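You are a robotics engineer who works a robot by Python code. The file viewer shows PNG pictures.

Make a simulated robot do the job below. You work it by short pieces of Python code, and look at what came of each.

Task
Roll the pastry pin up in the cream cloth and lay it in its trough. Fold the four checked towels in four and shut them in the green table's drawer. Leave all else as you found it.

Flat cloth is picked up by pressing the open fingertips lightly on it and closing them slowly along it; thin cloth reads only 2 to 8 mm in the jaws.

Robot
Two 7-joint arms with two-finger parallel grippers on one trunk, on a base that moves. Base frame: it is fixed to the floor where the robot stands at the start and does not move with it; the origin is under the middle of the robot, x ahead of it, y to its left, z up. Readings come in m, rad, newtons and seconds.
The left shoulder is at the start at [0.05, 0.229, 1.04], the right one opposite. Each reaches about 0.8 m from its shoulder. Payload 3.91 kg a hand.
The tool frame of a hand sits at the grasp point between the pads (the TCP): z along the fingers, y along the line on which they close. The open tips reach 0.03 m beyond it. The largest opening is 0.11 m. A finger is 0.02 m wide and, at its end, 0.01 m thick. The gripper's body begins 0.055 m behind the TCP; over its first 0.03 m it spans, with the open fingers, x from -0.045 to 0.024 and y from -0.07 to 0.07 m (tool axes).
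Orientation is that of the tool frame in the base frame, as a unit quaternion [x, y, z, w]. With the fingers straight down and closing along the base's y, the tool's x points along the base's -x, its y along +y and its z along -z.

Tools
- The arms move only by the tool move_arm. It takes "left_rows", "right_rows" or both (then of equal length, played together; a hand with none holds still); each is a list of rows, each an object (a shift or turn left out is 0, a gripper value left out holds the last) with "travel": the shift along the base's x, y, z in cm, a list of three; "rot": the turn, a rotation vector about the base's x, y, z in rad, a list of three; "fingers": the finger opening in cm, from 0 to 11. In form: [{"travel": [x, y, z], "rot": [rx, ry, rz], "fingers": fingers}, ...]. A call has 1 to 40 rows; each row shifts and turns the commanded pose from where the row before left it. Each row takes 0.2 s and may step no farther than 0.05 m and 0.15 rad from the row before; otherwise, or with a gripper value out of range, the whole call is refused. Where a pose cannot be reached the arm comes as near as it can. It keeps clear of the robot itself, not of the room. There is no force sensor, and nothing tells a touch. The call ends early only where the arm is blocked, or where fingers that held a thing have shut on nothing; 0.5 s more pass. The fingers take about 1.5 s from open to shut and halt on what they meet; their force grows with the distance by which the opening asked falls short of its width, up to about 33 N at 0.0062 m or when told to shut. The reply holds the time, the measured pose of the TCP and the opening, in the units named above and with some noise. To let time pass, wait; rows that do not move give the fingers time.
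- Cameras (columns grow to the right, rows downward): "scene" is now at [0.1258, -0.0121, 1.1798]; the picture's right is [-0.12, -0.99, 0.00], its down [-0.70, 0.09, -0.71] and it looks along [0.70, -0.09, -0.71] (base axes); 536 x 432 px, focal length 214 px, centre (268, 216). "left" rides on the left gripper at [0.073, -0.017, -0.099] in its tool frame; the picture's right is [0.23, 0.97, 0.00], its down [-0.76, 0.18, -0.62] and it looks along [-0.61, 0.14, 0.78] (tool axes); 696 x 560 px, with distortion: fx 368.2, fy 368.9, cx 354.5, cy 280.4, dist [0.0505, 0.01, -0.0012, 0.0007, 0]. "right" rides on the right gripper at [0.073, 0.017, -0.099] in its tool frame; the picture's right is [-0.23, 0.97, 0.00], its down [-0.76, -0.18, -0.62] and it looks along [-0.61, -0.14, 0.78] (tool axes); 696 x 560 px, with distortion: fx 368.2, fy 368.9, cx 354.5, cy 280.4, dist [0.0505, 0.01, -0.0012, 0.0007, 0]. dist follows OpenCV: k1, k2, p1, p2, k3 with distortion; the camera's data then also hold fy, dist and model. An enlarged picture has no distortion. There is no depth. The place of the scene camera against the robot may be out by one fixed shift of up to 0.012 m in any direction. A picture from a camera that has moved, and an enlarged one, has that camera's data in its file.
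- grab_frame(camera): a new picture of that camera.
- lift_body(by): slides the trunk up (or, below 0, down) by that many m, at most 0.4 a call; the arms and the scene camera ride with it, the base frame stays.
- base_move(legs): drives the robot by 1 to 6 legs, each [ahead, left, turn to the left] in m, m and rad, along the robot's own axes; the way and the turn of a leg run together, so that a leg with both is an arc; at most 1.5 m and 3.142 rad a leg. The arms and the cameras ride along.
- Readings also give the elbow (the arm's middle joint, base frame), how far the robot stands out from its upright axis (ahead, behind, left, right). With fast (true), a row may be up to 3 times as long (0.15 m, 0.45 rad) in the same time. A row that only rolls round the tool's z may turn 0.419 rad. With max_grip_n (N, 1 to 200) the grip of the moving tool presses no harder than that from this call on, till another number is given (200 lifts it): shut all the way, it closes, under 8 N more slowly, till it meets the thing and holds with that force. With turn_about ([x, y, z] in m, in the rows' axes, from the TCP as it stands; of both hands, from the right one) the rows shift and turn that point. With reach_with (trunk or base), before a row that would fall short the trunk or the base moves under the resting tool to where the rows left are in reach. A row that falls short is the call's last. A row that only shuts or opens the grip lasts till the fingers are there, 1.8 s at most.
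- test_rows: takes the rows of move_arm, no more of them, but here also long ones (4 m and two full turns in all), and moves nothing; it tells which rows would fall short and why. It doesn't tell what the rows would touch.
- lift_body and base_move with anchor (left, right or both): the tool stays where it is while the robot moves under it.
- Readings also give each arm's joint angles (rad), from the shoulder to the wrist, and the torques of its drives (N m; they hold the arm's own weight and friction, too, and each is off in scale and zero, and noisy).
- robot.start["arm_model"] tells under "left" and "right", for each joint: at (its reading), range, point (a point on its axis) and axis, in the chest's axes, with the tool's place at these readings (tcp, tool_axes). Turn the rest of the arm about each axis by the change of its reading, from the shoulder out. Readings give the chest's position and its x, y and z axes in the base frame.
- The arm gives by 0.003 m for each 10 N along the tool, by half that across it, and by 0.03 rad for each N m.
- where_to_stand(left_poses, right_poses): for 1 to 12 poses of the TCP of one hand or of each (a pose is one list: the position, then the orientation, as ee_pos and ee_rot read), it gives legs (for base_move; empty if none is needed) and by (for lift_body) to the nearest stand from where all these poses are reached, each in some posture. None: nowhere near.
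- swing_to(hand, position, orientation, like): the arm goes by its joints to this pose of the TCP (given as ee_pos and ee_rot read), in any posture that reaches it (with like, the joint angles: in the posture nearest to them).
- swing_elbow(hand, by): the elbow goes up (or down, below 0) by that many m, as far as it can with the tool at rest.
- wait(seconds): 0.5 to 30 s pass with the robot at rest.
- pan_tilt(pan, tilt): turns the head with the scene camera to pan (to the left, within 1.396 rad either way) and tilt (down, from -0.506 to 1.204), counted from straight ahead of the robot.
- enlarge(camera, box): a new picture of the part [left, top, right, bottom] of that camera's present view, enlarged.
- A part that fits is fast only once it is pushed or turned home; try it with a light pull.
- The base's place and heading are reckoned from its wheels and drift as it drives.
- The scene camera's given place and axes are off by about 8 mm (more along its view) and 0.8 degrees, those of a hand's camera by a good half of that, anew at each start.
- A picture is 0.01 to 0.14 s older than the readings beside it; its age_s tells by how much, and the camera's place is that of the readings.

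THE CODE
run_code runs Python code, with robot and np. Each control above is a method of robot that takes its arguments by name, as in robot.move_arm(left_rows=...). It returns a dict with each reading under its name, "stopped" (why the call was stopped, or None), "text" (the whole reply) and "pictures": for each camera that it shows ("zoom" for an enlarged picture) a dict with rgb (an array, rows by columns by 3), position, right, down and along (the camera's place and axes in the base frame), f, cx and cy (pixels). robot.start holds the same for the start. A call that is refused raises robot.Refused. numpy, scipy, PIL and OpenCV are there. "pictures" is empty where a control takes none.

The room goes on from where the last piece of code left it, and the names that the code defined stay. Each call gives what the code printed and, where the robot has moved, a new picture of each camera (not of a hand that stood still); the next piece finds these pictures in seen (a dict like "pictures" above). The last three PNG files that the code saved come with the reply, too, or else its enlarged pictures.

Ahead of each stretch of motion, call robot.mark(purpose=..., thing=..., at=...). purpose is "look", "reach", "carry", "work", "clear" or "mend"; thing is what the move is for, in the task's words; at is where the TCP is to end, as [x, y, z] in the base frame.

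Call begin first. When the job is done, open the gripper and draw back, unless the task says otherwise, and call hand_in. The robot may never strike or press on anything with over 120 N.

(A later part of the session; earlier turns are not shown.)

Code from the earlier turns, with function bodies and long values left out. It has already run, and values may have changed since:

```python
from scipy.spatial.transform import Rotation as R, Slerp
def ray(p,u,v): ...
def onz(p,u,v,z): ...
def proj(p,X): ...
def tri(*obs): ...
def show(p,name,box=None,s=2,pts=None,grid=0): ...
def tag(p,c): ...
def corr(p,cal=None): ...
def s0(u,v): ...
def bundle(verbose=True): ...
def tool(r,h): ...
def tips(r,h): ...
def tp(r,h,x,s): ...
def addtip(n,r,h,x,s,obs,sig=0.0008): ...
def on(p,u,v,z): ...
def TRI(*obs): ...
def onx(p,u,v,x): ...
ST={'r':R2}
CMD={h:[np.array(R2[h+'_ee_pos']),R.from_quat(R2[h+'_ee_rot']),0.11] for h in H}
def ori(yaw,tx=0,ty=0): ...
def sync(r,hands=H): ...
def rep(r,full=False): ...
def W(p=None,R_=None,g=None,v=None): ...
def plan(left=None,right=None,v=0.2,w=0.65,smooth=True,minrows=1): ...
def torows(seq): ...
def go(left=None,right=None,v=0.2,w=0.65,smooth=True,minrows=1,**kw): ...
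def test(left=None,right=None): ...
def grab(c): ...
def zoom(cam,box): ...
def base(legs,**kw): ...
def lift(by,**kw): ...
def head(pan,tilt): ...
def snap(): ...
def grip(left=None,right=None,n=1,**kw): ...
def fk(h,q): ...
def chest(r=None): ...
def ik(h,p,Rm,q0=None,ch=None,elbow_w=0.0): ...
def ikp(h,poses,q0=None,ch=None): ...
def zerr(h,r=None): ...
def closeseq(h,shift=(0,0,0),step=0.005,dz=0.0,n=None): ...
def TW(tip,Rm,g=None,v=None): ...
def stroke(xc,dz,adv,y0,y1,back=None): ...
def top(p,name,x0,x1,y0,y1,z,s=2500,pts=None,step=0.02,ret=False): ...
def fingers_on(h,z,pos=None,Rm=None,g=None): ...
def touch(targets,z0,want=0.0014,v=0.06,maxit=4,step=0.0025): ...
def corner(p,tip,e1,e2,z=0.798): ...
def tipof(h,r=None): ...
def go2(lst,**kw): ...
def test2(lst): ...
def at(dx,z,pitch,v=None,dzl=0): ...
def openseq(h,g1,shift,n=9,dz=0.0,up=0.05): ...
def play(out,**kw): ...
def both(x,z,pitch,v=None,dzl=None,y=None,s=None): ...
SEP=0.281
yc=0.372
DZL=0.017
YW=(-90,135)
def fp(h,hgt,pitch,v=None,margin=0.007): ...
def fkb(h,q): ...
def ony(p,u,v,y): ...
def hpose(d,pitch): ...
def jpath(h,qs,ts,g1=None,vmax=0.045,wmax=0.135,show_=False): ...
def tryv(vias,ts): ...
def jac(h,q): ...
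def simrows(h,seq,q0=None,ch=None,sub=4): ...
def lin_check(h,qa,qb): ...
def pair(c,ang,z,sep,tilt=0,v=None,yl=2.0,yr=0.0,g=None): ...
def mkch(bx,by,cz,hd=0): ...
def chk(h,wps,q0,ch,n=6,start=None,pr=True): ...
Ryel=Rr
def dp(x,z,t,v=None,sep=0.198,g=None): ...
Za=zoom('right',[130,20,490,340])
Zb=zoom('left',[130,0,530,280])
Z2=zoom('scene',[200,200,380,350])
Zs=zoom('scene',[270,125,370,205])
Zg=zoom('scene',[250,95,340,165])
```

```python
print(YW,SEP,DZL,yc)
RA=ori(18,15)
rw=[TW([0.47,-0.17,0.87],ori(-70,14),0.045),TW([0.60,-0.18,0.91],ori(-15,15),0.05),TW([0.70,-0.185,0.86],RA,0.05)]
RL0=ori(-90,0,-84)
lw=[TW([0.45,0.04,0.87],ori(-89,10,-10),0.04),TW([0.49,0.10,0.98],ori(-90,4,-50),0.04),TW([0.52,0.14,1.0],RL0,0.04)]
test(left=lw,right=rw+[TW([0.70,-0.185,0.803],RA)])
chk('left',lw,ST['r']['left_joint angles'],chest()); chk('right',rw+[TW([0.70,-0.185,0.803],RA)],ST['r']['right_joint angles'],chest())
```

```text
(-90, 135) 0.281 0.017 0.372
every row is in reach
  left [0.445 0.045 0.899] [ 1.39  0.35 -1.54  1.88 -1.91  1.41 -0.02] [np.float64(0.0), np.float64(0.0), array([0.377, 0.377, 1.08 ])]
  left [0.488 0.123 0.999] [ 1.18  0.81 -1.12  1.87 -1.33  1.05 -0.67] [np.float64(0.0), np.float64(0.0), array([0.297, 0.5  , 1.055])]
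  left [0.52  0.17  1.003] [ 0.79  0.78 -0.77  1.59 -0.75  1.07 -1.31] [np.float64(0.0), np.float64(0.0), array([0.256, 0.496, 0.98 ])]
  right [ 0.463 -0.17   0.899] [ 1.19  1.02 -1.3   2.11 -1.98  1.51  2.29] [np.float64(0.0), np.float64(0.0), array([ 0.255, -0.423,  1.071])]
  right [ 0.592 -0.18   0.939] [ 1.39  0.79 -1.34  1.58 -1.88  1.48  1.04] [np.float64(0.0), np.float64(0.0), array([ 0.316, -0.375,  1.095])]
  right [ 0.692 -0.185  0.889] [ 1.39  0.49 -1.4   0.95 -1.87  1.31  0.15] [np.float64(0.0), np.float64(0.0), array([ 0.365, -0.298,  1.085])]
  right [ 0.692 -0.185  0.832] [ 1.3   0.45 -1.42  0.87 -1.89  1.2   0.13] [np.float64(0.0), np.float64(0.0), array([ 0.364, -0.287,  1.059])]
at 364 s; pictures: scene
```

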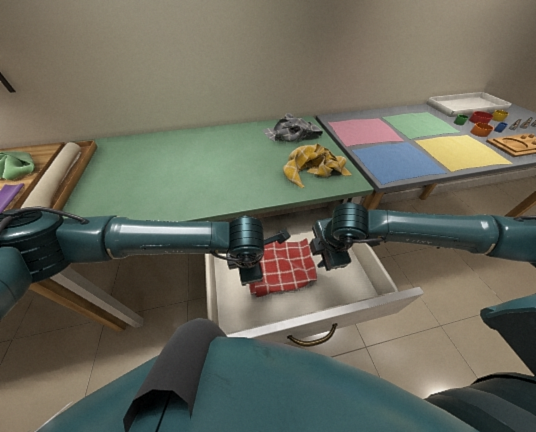

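```python
lw=[TW([0.45,0.04,0.85],ori(-89,10,-10),0.04),TW([0.49,0.09,0.90],ori(-90,4,-50),0.04),TW([0.52,0.13,0.91],RL0,0.04)]
robot.mark(purpose='reach',thing='yellow checked towel, near corner',at=[0.692,-0.185,0.832])
go(left=lw,right=rw,v=0.25,w=0.7)
Rr=grab('right'); top(Rr,'b.png',0.64,0.80,-0.27,-0.11,0.80,s=5500,step=0.01)
Z2=zoom('scene',[200,200,380,350]); show(Z2,'z2.png',s=1.6)
```

```text
t 368.0 stopped=None base=[0.0346, 0.0546, 0.004] chest z 1.132
 left [0.52   0.1608 0.912 ] err [ 0.   1.  -1.1] mm, 0.005 rad, grip 0.0394, q [0.7, 0.72, -0.87, 1.45, -0.71, 1.06, -1.56]
 right [ 0.6923 -0.1853  0.8887] err [ 0.1 -0.3 -0.3] mm, 0.005 rad, grip 0.0489, q [1.39, 0.49, -1.41, 0.94, -1.86, 1.31, 0.15]
 ! left joints allow a turn about the tool's z of: [1.571, -5.411] | right joints allow a turn about the tool's z of: [2.967, -3.142]
at 368 s; pictures: scene, right, left, b.png, z2.png
```

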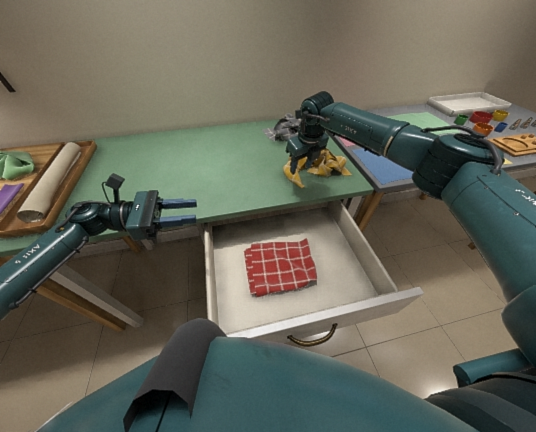

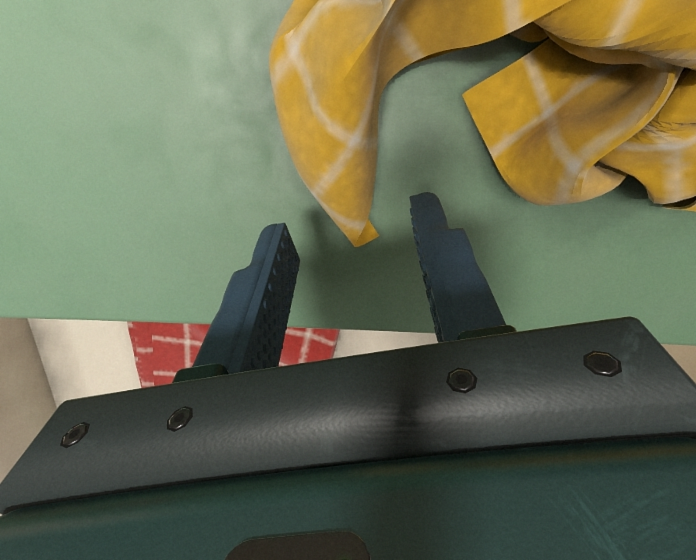

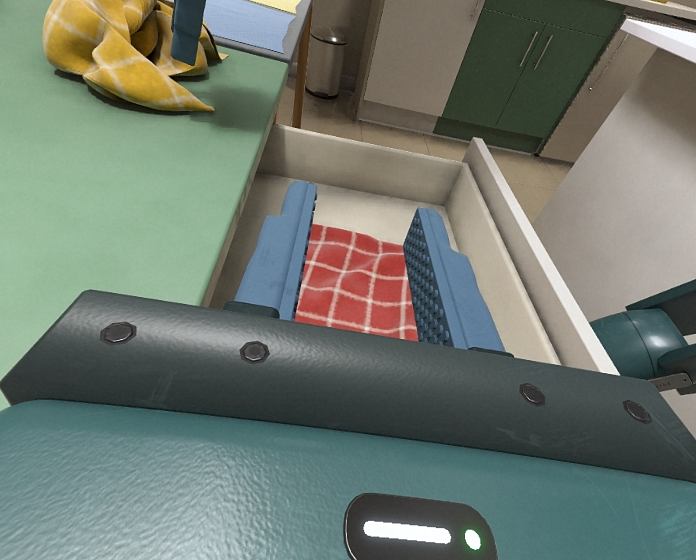

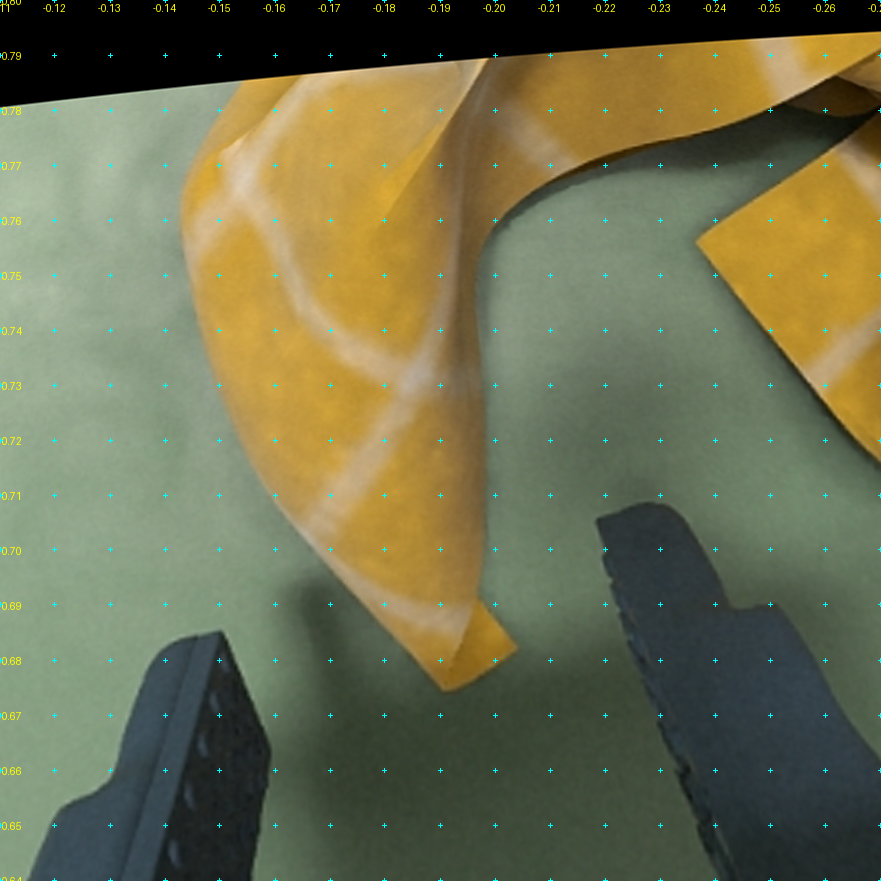

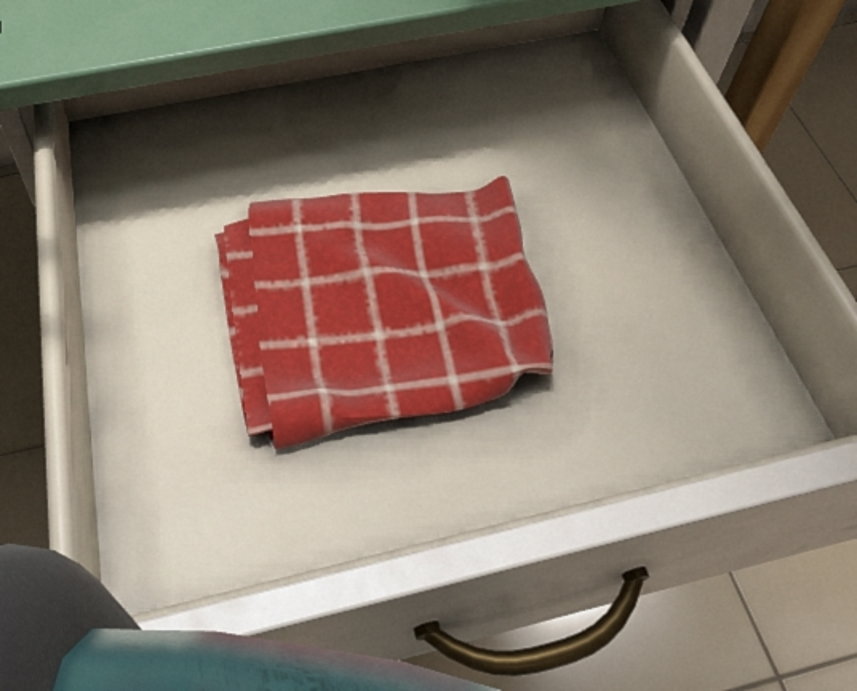

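```python
go(right=[TW([0.702,-0.183,0.815],RA,0.05),TW([0.702,-0.183,0.8035],RA,0.05,v=0.05)],v=0.12)
play({'right':closeseq('right',step=0.009)})
if ST['r']['right_grip_width']>0.001:
    robot.mark(purpose='work',thing='yellow checked towel, lift to hang it out',at=[0.66,-0.19,1.2])
    go(right=[TW([0.72,-0.20,0.88],ori(15,20)),TW([0.73,-0.24,1.05],ori(8,32)),TW([0.69,-0.22,1.19],ori(0,42))],v=0.18)
Z2=zoom('scene',[220,20,420,220]); show(Z2,'z2.png',s=1.6)
```

```text
t 369.3 stopped=None base=[0.0346, 0.0546, 0.006] chest z 1.133
 left [0.52   0.1607 0.9124] err [ 0.   0.9 -0.7] mm, 0.005 rad, grip 0.0394, q [0.7, 0.72, -0.87, 1.45, -0.71, 1.06, -1.56]
 right [ 0.6943 -0.1827  0.833 ] err [0.1 0.3 0.5] mm, 0.005 rad, grip 0.0489, q [1.31, 0.44, -1.42, 0.85, -1.88, 1.2, 0.13]
 ! right joints allow a turn about the tool's z of: [2.967, -3.142]
t 381.3 stopped=None base=[0.0346, 0.0546, 0.006] chest z 1.132
 left [0.5197 0.1606 0.9125] err [-0.3  0.8 -0.6] mm, 0.006 rad, grip 0.0394, q [0.7, 0.72, -0.87, 1.45, -0.71, 1.06, -1.56]
 right [ 0.6946 -0.1823  0.8348] err [0.4 0.7 2.3] mm, 0.004 rad, grip 0.0051, q [1.31, 0.44, -1.43, 0.86, -1.88, 1.2, 0.13]
 ! right joints allow a turn about the tool's z of: [2.967, -3.142]
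t 384.5 stopped=None base=[0.0346, 0.0546, 0.006] chest z 1.132
 left [0.52   0.1605 0.9123] err [ 0.   0.7 -0.8] mm, 0.005 rad, grip 0.0394, q [0.7, 0.72, -0.87, 1.45, -0.71, 1.06, -1.56]
 right [ 0.67   -0.2194  1.2118] err [ 0.1  0.6 -0.5] mm, 0.005 rad, grip 0.0027, q [1.81, 0.71, -1.22, 1.3, -1.94, 1.49, 0.54]
 ! right joints allow a turn about the tool's z of: [2.793, -3.491]
at 386 s; pictures: scene, right, z2.png
```

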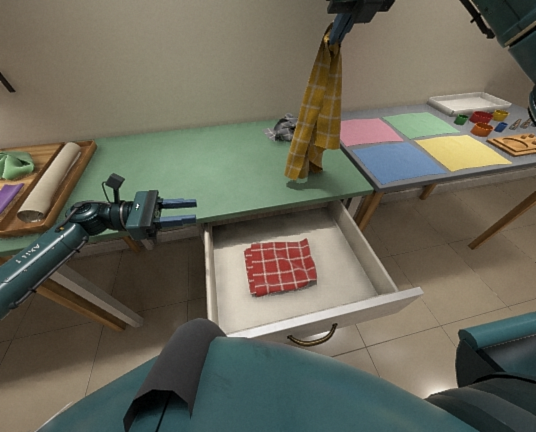

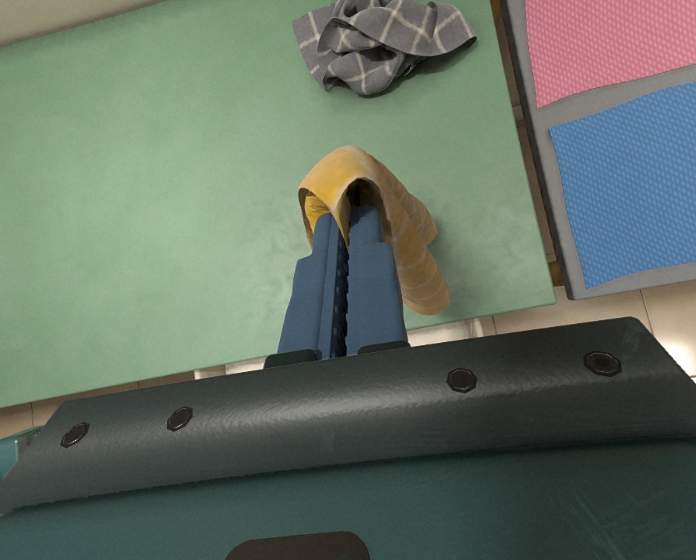

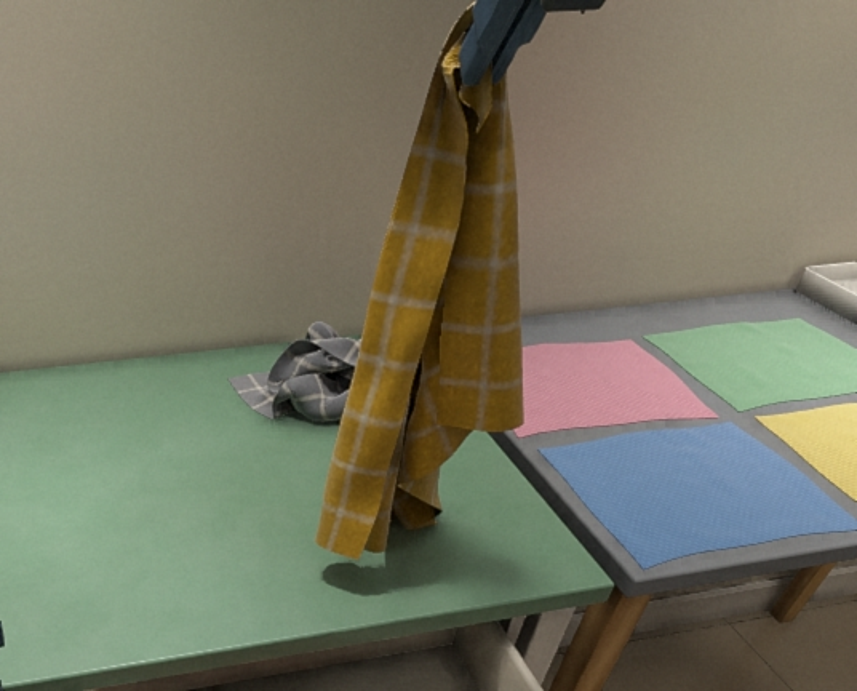

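```python
lift(0.145)
go(right=[TW([0.56,-0.12,1.335],ori(0,30))],v=0.15)
robot.wait(seconds=1.0)
Z2=zoom('scene',[170,20,410,290]); show(Z2,'z2.png',s=2)
Zl=zoom('left',[200,0,520,260]); show(Zl,'z.png',s=1.3)
```

```text
t 390.1 stopped=None base=[0.0346, 0.0546, 0.006] chest z 1.277
 left [0.5202 0.1603 1.0566] err [0. 0. 0.] mm, 0.000 rad, grip 0.0394, q [0.72, 0.73, -0.89, 1.45, -0.69, 1.05, -1.57]
 right [ 0.6704 -0.2201  1.3559] err [0. 0. 0.] mm, 0.000 rad, grip 0.0027, q [1.83, 0.72, -1.24, 1.3, -1.92, 1.48, 0.55]
t 392.5 stopped=None base=[0.0346, 0.0546, 0.004] chest z 1.278
 left [0.5203 0.1606 1.057 ] err [0.1 0.3 0.4] mm, 0.002 rad, grip 0.0394, q [0.72, 0.73, -0.89, 1.44, -0.69, 1.05, -1.57]
 right [ 0.5446 -0.1198  1.3619] err [-0.4  0.2  0.9] mm, 0.006 rad, grip 0.0027, q [1.95, 0.67, -1.27, 1.65, -1.67, 1.79, 0.96]
 ! right joints allow a turn about the tool's z of: [2.094, -3.84]
at 396 s; pictures: scene, right, left, z2.png, z.png
```

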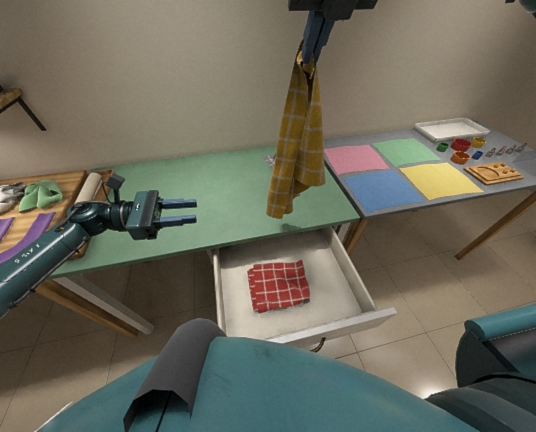

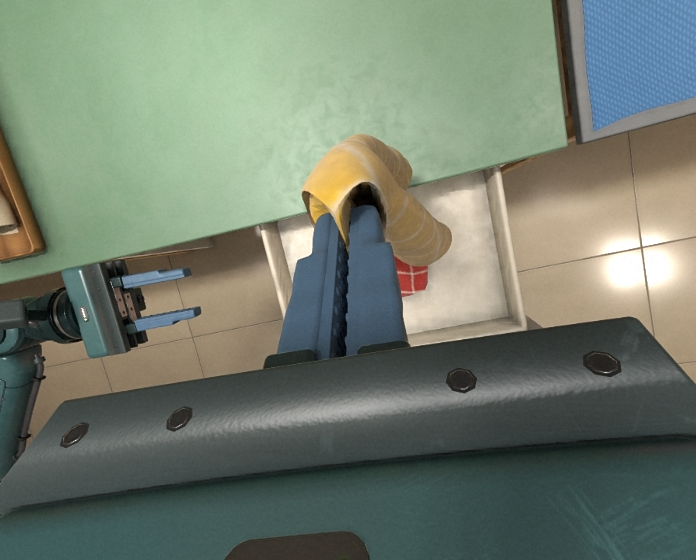

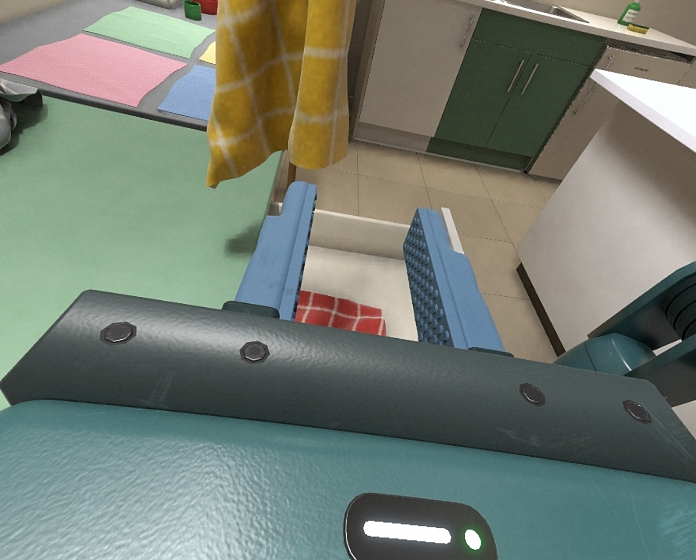

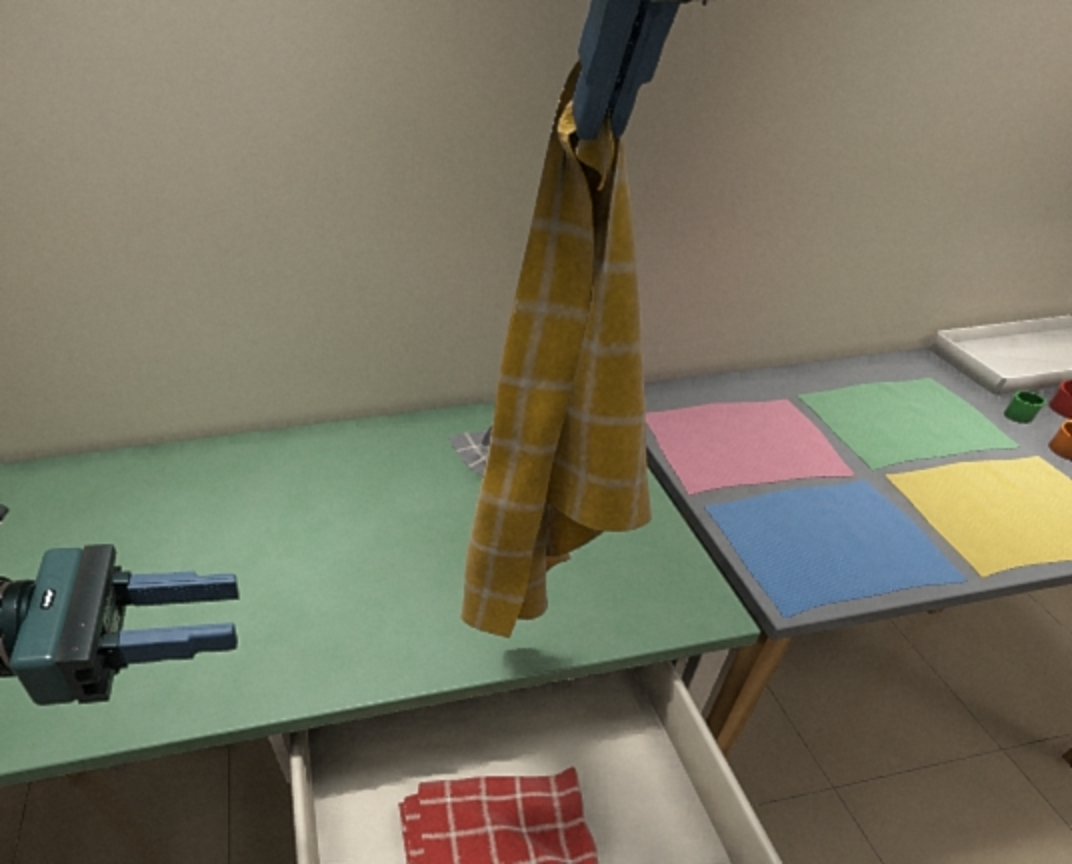

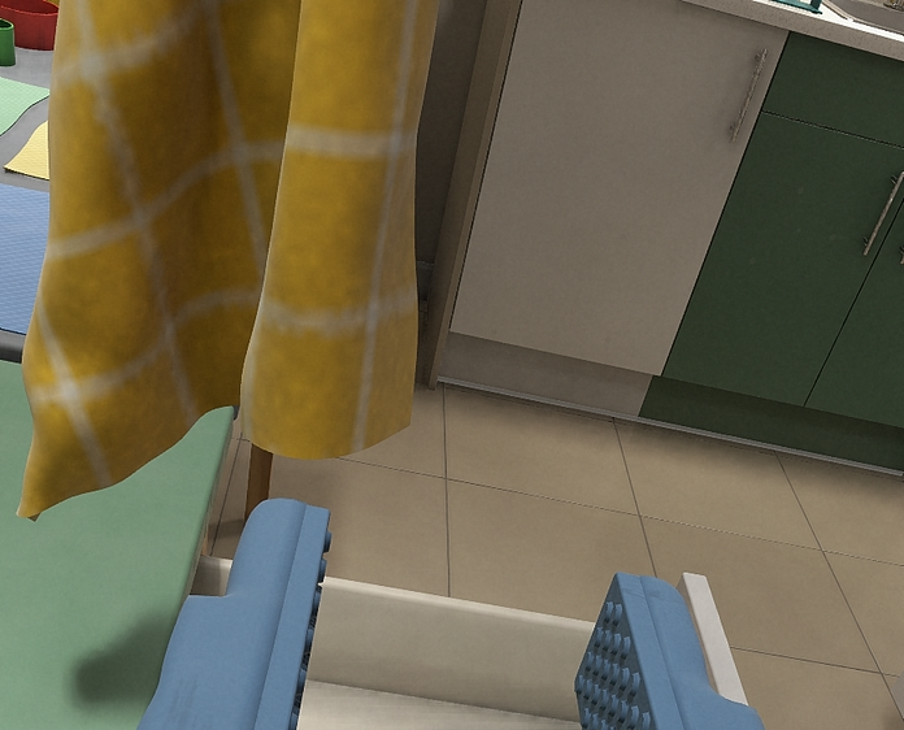

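```python
Zs=zoom('scene',[250,155,340,230]); show(Zs,'a.png',s=1.8,grid=50)
Zl=zoom('left',[180,40,380,210]); show(Zl,'b.png',s=1.3,grid=50)
Zr=zoom('right',[290,110,490,290]); show(Zr,'c.png',s=1.3,grid=50)
```

```text
at 396 s; pictures: a.png, b.png, c.png
```

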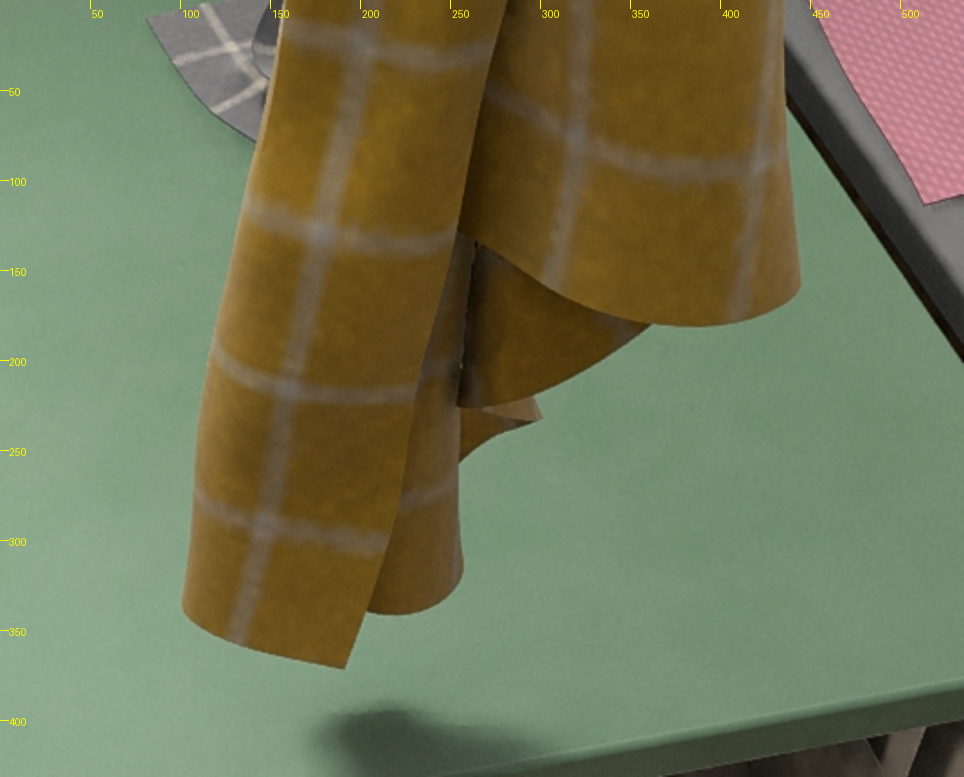

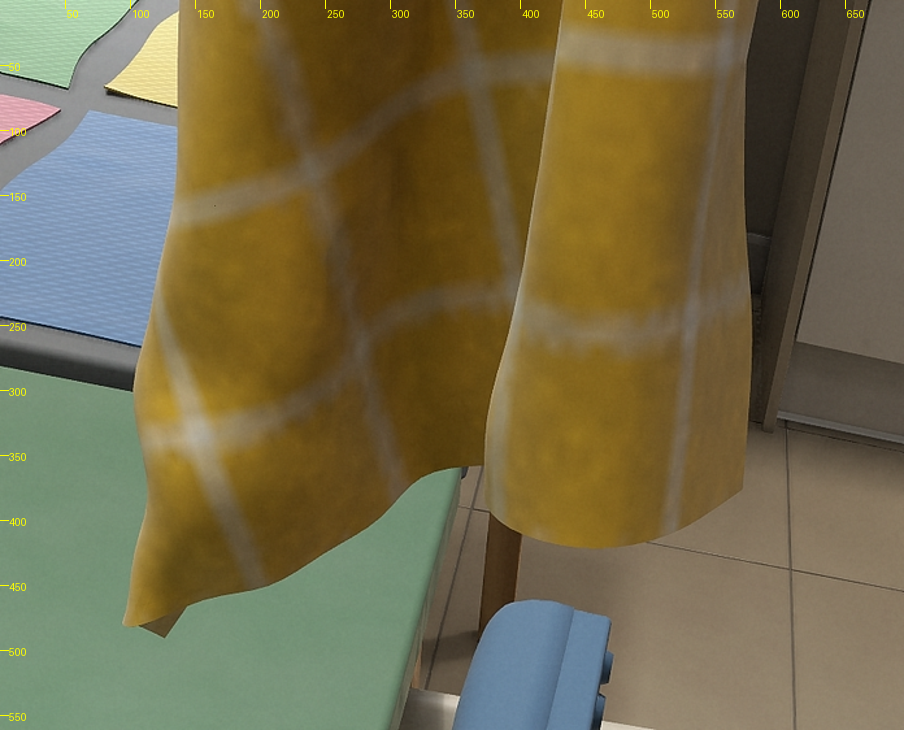

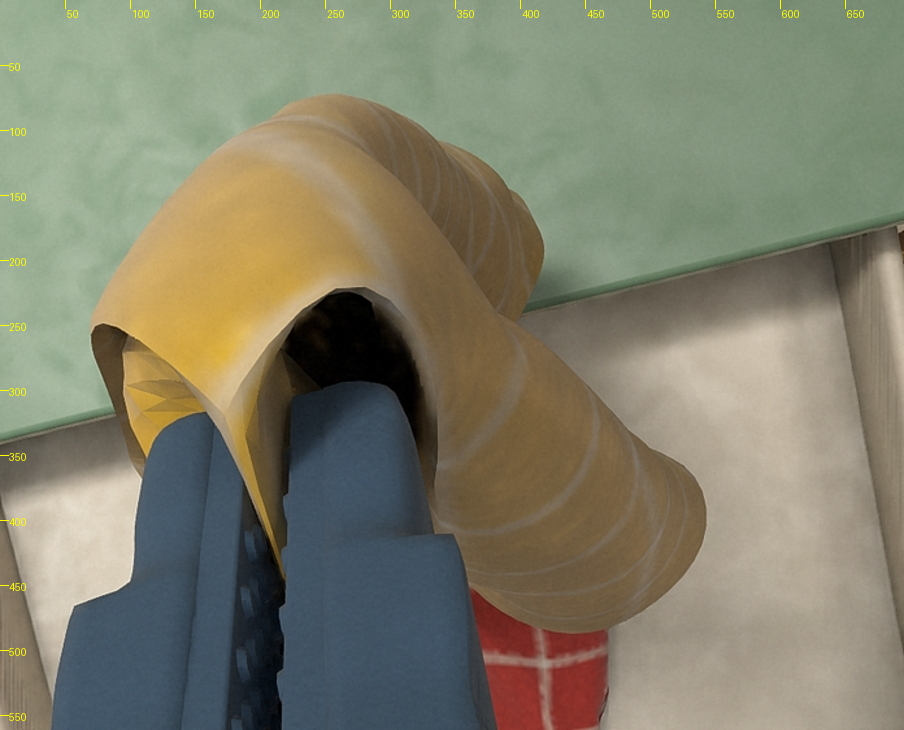

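```python
print('long-edge corner',TRI((Zs,191,371),(Zl,571,375)))
print('stripe at hem',TRI((Zs,132,356),(Zl,515,410)))
print('stripe cross',TRI((Zs,146,292),(Zl,530,252)))
print('stripe at edge',TRI((Zs,213,302),(Zl,577,216)))
print('lowest',TRI((Zs,301,232),(Zl,126,489)),TRI((Zs,296,234),(Zl,95,478)))
print(tipof('right'))
```

```text
long-edge corner (array([ 0.5207, -0.0809,  0.9749]), [0.0013, 0.0013])
stripe at hem (array([ 0.5351, -0.0549,  0.9749]), [0.0009, 0.0009])
stripe cross (array([ 0.5386, -0.0617,  1.0142]), [0.0008, 0.0008])
stripe at edge (array([ 0.5275, -0.091 ,  1.0142]), [0.0016, 0.0016])
lowest (array([ 0.6974, -0.1988,  0.8497]), [0.0238, 0.0238]) (array([ 0.7081, -0.2009,  0.845 ]), [0.0183, 0.0183])
[ 0.55955799 -0.11971502  1.33589517]
at 396 s; pictures: none, as the robot has not moved
```

```python
def hz(head,down=6,roll=0):
    """near-horizontal tool: fingers at heading (deg), tipped down; camera up, then rolled about the fingers"""
    a=np.radians(head); ax=np.array([np.sin(a),-np.cos(a),0])
    return R.from_rotvec(ax*np.radians(90-down))*ori(head)*R.from_rotvec([0,0,np.radians(roll)])
print(hz(-90).as_matrix().round(2),RL0.as_matrix().round(2))
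fL=np.array([np.cos(np.radians(-40)),np.sin(np.radians(-40)),0])
lw=[TW(np.array([0.58,-0.07,0.995])-0.085*fL,hz(-40,6),0.035)]
rw=[TW([0.53,-0.10,1.335],ori(-100,22))]
test(left=lw,right=rw)
chk('left',lw,ST['r']['left_joint angles'],chest()); chk('right',rw,ST['r']['right_joint angles'],chest())
```

```text
[[-0.   -1.    0.  ]
 [-0.1  -0.   -0.99]
 [ 0.99 -0.   -0.1 ]] [[ 0.   -1.    0.  ]
 [-0.1   0.   -0.99]
 [ 0.99  0.   -0.1 ]]
every row is in reach
  left [0.492 0.004 0.998] [ 0.41  0.4  -1.12  1.83 -0.64 -0.46 -1.95] [np.float64(0.0), np.float64(0.0), array([0.209, 0.392, 1.013])]
  right [ 0.519 -0.1    1.363] [ 1.99  0.61 -1.28  1.61 -1.53  1.88  2.76] [np.float64(0.0), np.float64(0.0), array([ 0.326, -0.332,  1.39 ])]
at 396 s; pictures: scene
```

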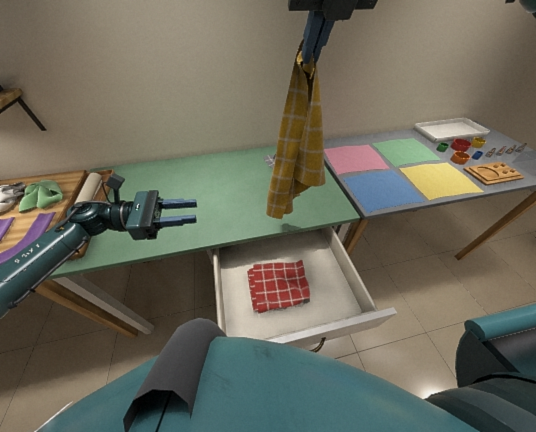

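```python
for yy,hd,dn in ((-0.07,-60,6),(0.0,-55,0),(0.0,-55,-20),(0.03,-50,-20),(0.05,-60,-15)):
    Rm=hz(hd,dn); f=Rm.apply([0,0,1]); c=np.array([0.60,yy,0.99])
    print(yy,hd,dn); chk('left',[TW(c-0.08*f,Rm),TW(c+0.028*f,Rm)],ST['r']['left_joint angles'],chest(),start=dict(p=CMD['left'][0],R=CMD['left'][1]))
for yy in (-0.1,-0.03,0.0):
    for yw,tx,ty in ((-100,22,0),(-105,20,10),(-105,20,20)):
        print(yy,yw,tx,ty,end=''); chk('right',[TW([0.55,yy,1.335],ori(yw,tx,ty))],ST['r']['right_joint angles'],chest(),start=dict(p=CMD['right'][0],R=CMD['right'][1]))
```

```text
-0.07 -60 6
  left [0.545 0.025 1.001] [ 0.66  0.5  -1.15  1.57 -0.93  0.11 -1.42] [np.float64(0.0), np.float64(0.0), array([0.263, 0.42 , 1.061])]
  left [ 0.599 -0.068  0.99 ] [ 0.73  0.12 -1.08  1.14 -0.95  0.2  -1.53] [np.float64(0.0), np.float64(0.0), array([0.297, 0.309, 1.053])]
0.0 -55 0
  left [0.537 0.09  0.99 ] [ 0.35  0.51 -0.79  1.61 -0.79  0.28 -1.76] [np.float64(0.0), np.float64(0.0), array([0.19 , 0.427, 1.022])]
  left [0.599 0.002 0.99 ] [ 0.55  0.22 -0.86  1.27 -0.82  0.27 -1.78] [np.float64(0.0), np.float64(0.0), array([0.254, 0.341, 1.024])]
0.0 -55 -20
  left [0.541 0.085 0.952] [ 0.23  0.17 -0.49  1.17 -0.5   0.83 -2.35] [np.float64(0.0), np.float64(0.0), array([0.172, 0.332, 0.983])]
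  left [0.599 0.002 0.989] [ 0.45 -0.03 -0.53  0.94 -0.53  0.75 -2.37] [np.float64(0.0), np.float64(0.0), array([0.234, 0.27 , 1.007])]
0.03 -50 -20
  left [0.534 0.109 0.952] [ 0.15  0.19 -0.43  1.26 -0.49  0.79 -2.38] [np.float64(0.0), np.float64(0.0), array([0.147, 0.338, 0.978])]
  left [0.599 0.031 0.989] [ 0.38  0.01 -0.48  1.05 -0.52  0.69 -2.39] [np.float64(0.0), np.float64(0.0), array([0.215, 0.282, 0.997])]
0.05 -60 -15
  left [0.547 0.142 0.962] [ 0.29  0.37 -0.55  1.23 -0.49  0.86 -2.17] [np.float64(0.0), np.float64(0.0), array([0.183, 0.391, 1.002])]
  left [0.599 0.052 0.989] [ 0.48  0.16 -0.63  1.05 -0.54  0.75 -2.17] [np.float64(0.0), np.float64(0.0), array([0.24 , 0.328, 1.012])]
-0.1 -100 22 0  right [ 0.539 -0.1    1.363] [ 1.94  0.57 -1.24  1.53 -1.6   1.9   2.7 ] [np.float64(0.0), np.float64(0.0), array([ 0.336, -0.321,  1.383])]
-0.1 -105 20 10  right [ 0.54  -0.105  1.363] [ 1.92  0.64 -1.21  1.52 -1.49  1.8   2.77] [np.float64(0.0), np.float64(0.0), array([ 0.328, -0.34 ,  1.372])]
-0.1 -105 20 20  right [ 0.54  -0.11   1.361] [ 1.87  0.73 -1.17  1.55 -1.39  1.67  2.75] [np.float64(0.0), np.float64(0.0), array([ 0.317, -0.362,  1.357])]
-0.03 -100 22 0  right [ 0.539 -0.03   1.363] [ 1.95  0.39 -1.25  1.45 -1.61  1.89  2.8 ] [np.float64(0.0), np.float64(0.0), array([ 0.357, -0.269,  1.394])]
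-0.03 -105 20 10  right [ 0.54  -0.035  1.363] [ 1.92  0.47 -1.22  1.47 -1.51  1.78  2.88] [np.float64(0.0), np.float64(0.0), array([ 0.351, -0.293,  1.383])]
-0.03 -105 20 20  right [ 0.54  -0.04   1.361] [ 1.88  0.56 -1.18  1.52 -1.44  1.65  2.88] [np.float64(0.0), np.float64(0.0), array([ 0.343, -0.32 ,  1.367])]
0.0 -100 22 0  right [0.539 0.    1.363] [ 1.96  0.3  -1.26  1.4  -1.62  1.88  2.83] [np.float64(0.0), np.float64(0.0), array([ 0.362, -0.244,  1.398])]
0.0 -105 20 10  right [ 0.54  -0.005  1.363] [ 1.93  0.39 -1.22  1.43 -1.53  1.77  2.92] [np.float64(0.0), np.float64(0.0), array([ 0.359, -0.27 ,  1.387])]
0.0 -105 20 20  right [ 0.54  -0.01   1.361] [ 1.88  0.49 -1.19  1.5  -1.46  1.64  2.92] [np.float64(0.0), np.float64(0.0), array([ 0.353, -0.298,  1.372])]
at 396 s; pictures: none, as the robot has not moved
```

```python
Rm=hz(-52,-18); f=Rm.apply([0,0,1]); c=np.array([0.60,0.0,0.99])
lw=[TW(c-0.085*f,Rm,0.035)]; rw=[TW([0.55,-0.03,1.335],ori(-103,22))]
robot.mark(purpose='reach',thing='yellow checked towel, hanging corner',at=[0.6,0.0,0.98])
go(left=lw,right=rw,v=0.15,w=0.6)
robot.wait(seconds=1.0)
Zs=zoom('scene',[170,120,310,260]); show(Zs,'a.png',s=1.8,grid=50)
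Zl=zoom('left',[180,0,520,280]); show(Zl,'b.png',s=1.3,grid=50)
```

```text
t 400.0 stopped=None base=[0.0346, 0.0546, 0.006] chest z 1.277
 left [0.5327 0.0868 0.955 ] err [0.  0.6 0.5] mm, 0.008 rad, grip 0.0365, q [0.17, 0.19, -0.48, 1.28, -0.53, 0.74, -2.33]
 right [ 0.5385 -0.0303  1.3635] err [-0.3 -0.3  0.7] mm, 0.005 rad, grip 0.0027, q [2.08, 0.41, -1.43, 1.45, -1.49, 1.78, 2.86]
 ! left joints allow a turn about the tool's z of: [0.873, -6.283] | right joints allow a turn about the tool's z of: [0.175, -5.76]
at 403 s; pictures: scene, right, left, a.png, b.png
```

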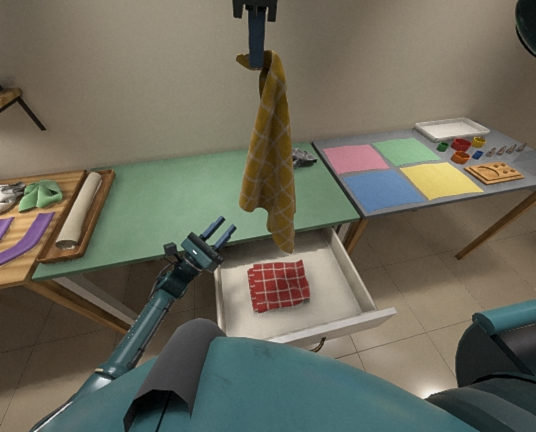

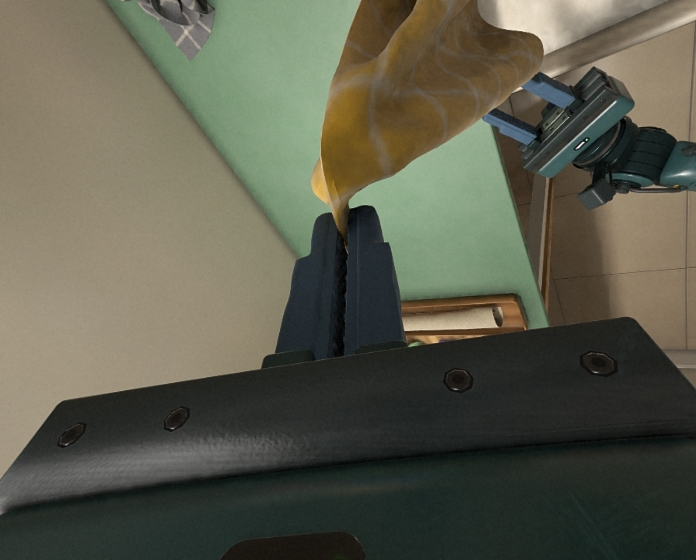

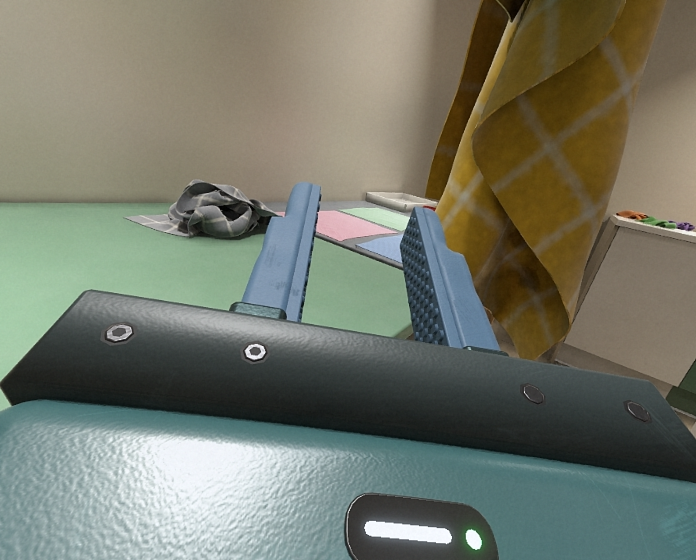

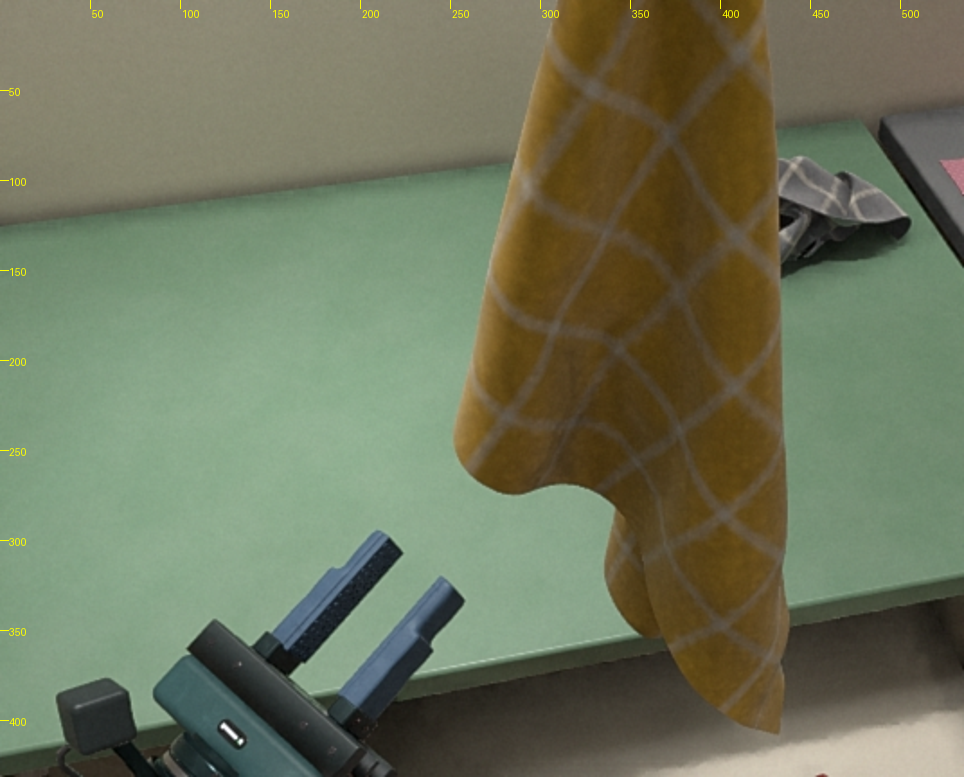

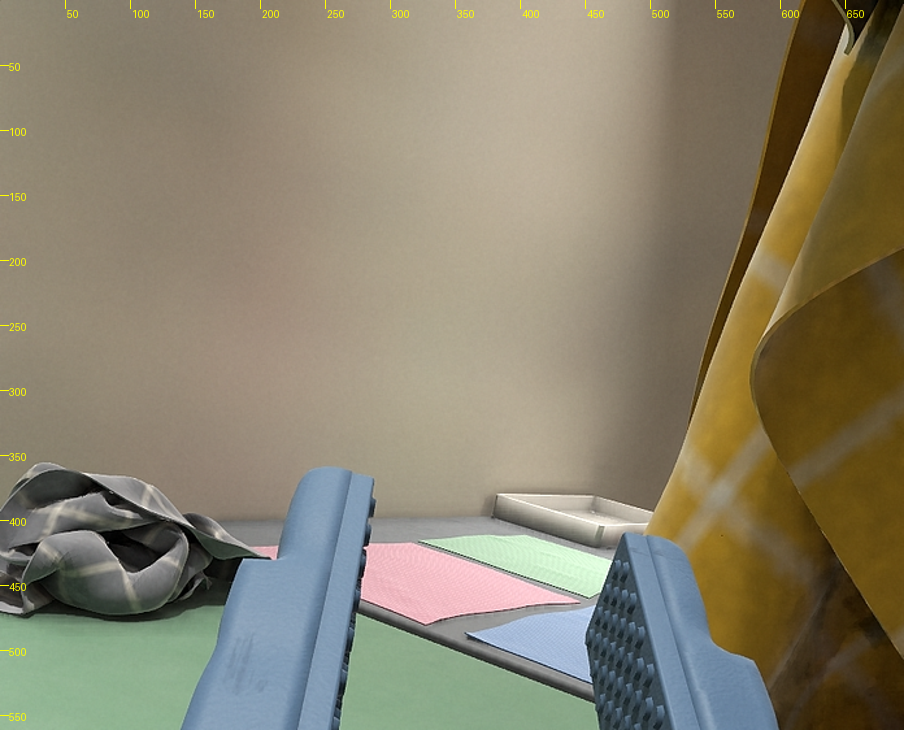

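```python
Zl=zoom('left',[380,0,696,380]); show(Zl,'b.png',s=1.5,grid=50)
Zr=zoom('right',[280,0,600,260]); show(Zr,'c.png',s=1.3,grid=50)
Zs=zoom('scene',[200,30,340,260]); show(Zs,'a.png',s=2,grid=50)
```

```text
at 406 s; pictures: b.png, c.png, a.png
```

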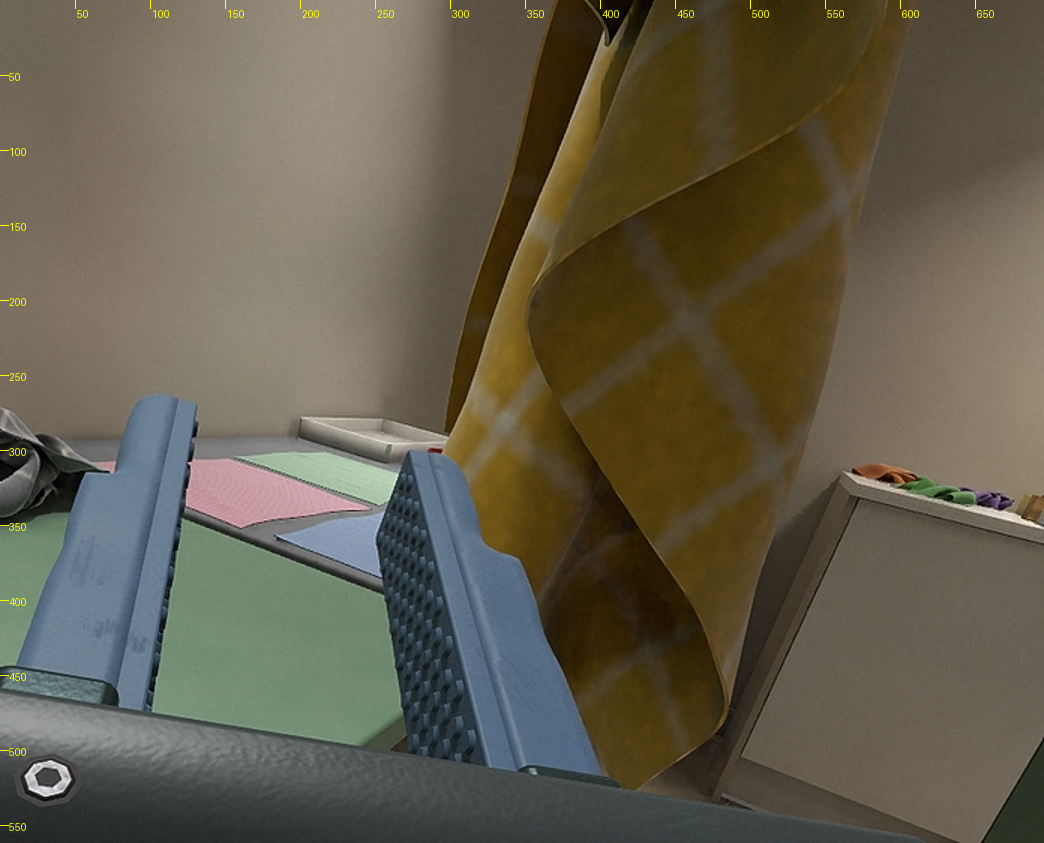

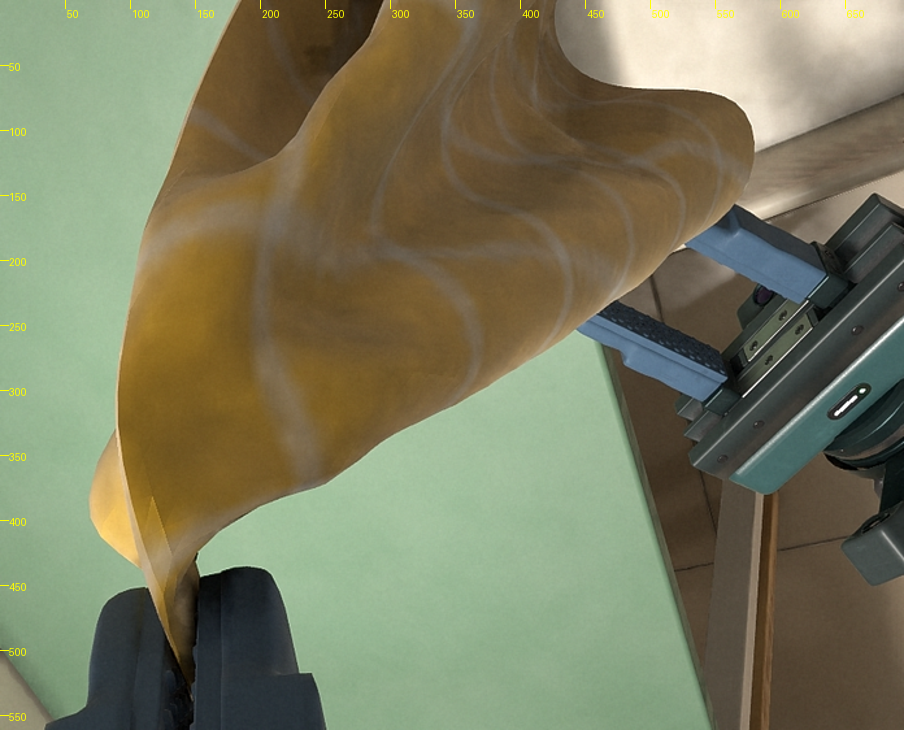

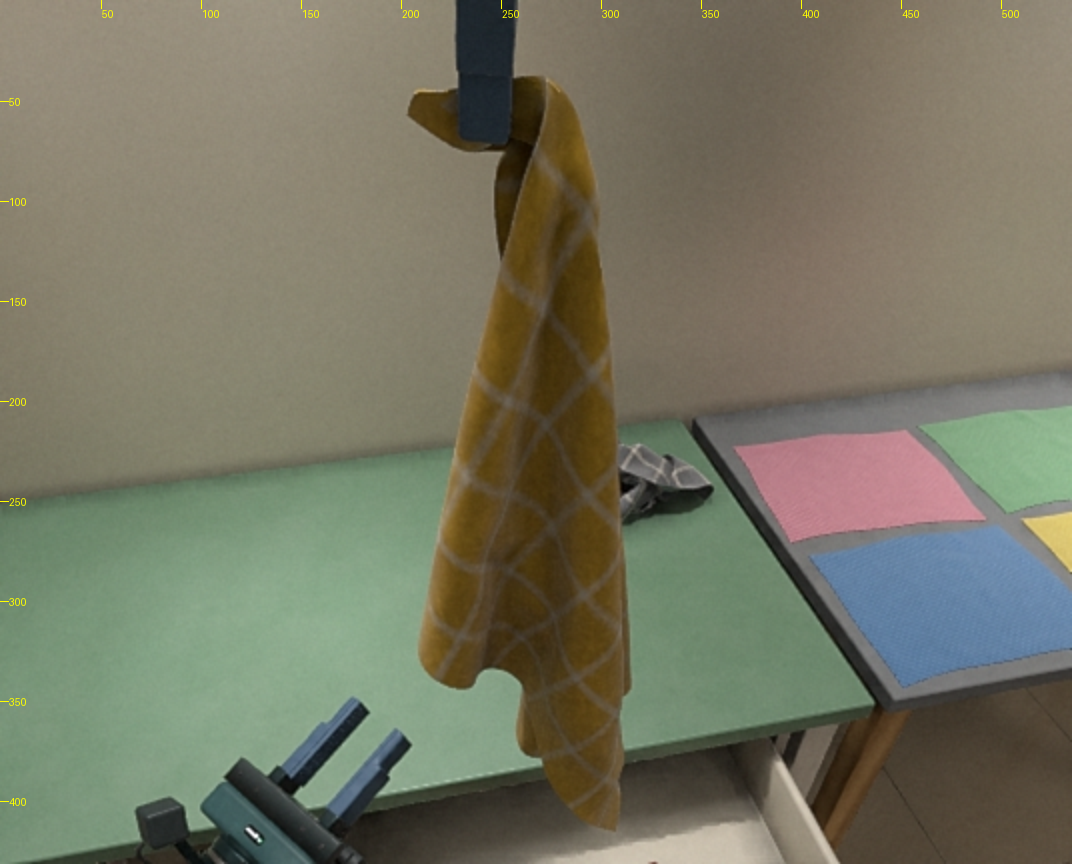

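```python
Zs=zoom('scene',[250,195,310,260]); Zl=zoom('left',[460,200,620,380])
def epi(p,u,v,q,ts=np.linspace(0.2,0.9,36)):
    P=corr(p); d=P['along']+P['right']*(u-P['cx'])/P['f']+P['down']*(v-P['cy'])/P['f']; d/=np.linalg.norm(d)
    X=P['position']+ts[:,None]*d; return X,proj(corr(q),X)
show(Zs,'a.png',s=1.8,grid=50); show(Zl,'b.png',s=1.4,grid=50)
```

```text
at 406 s; pictures: a.png, b.png
```

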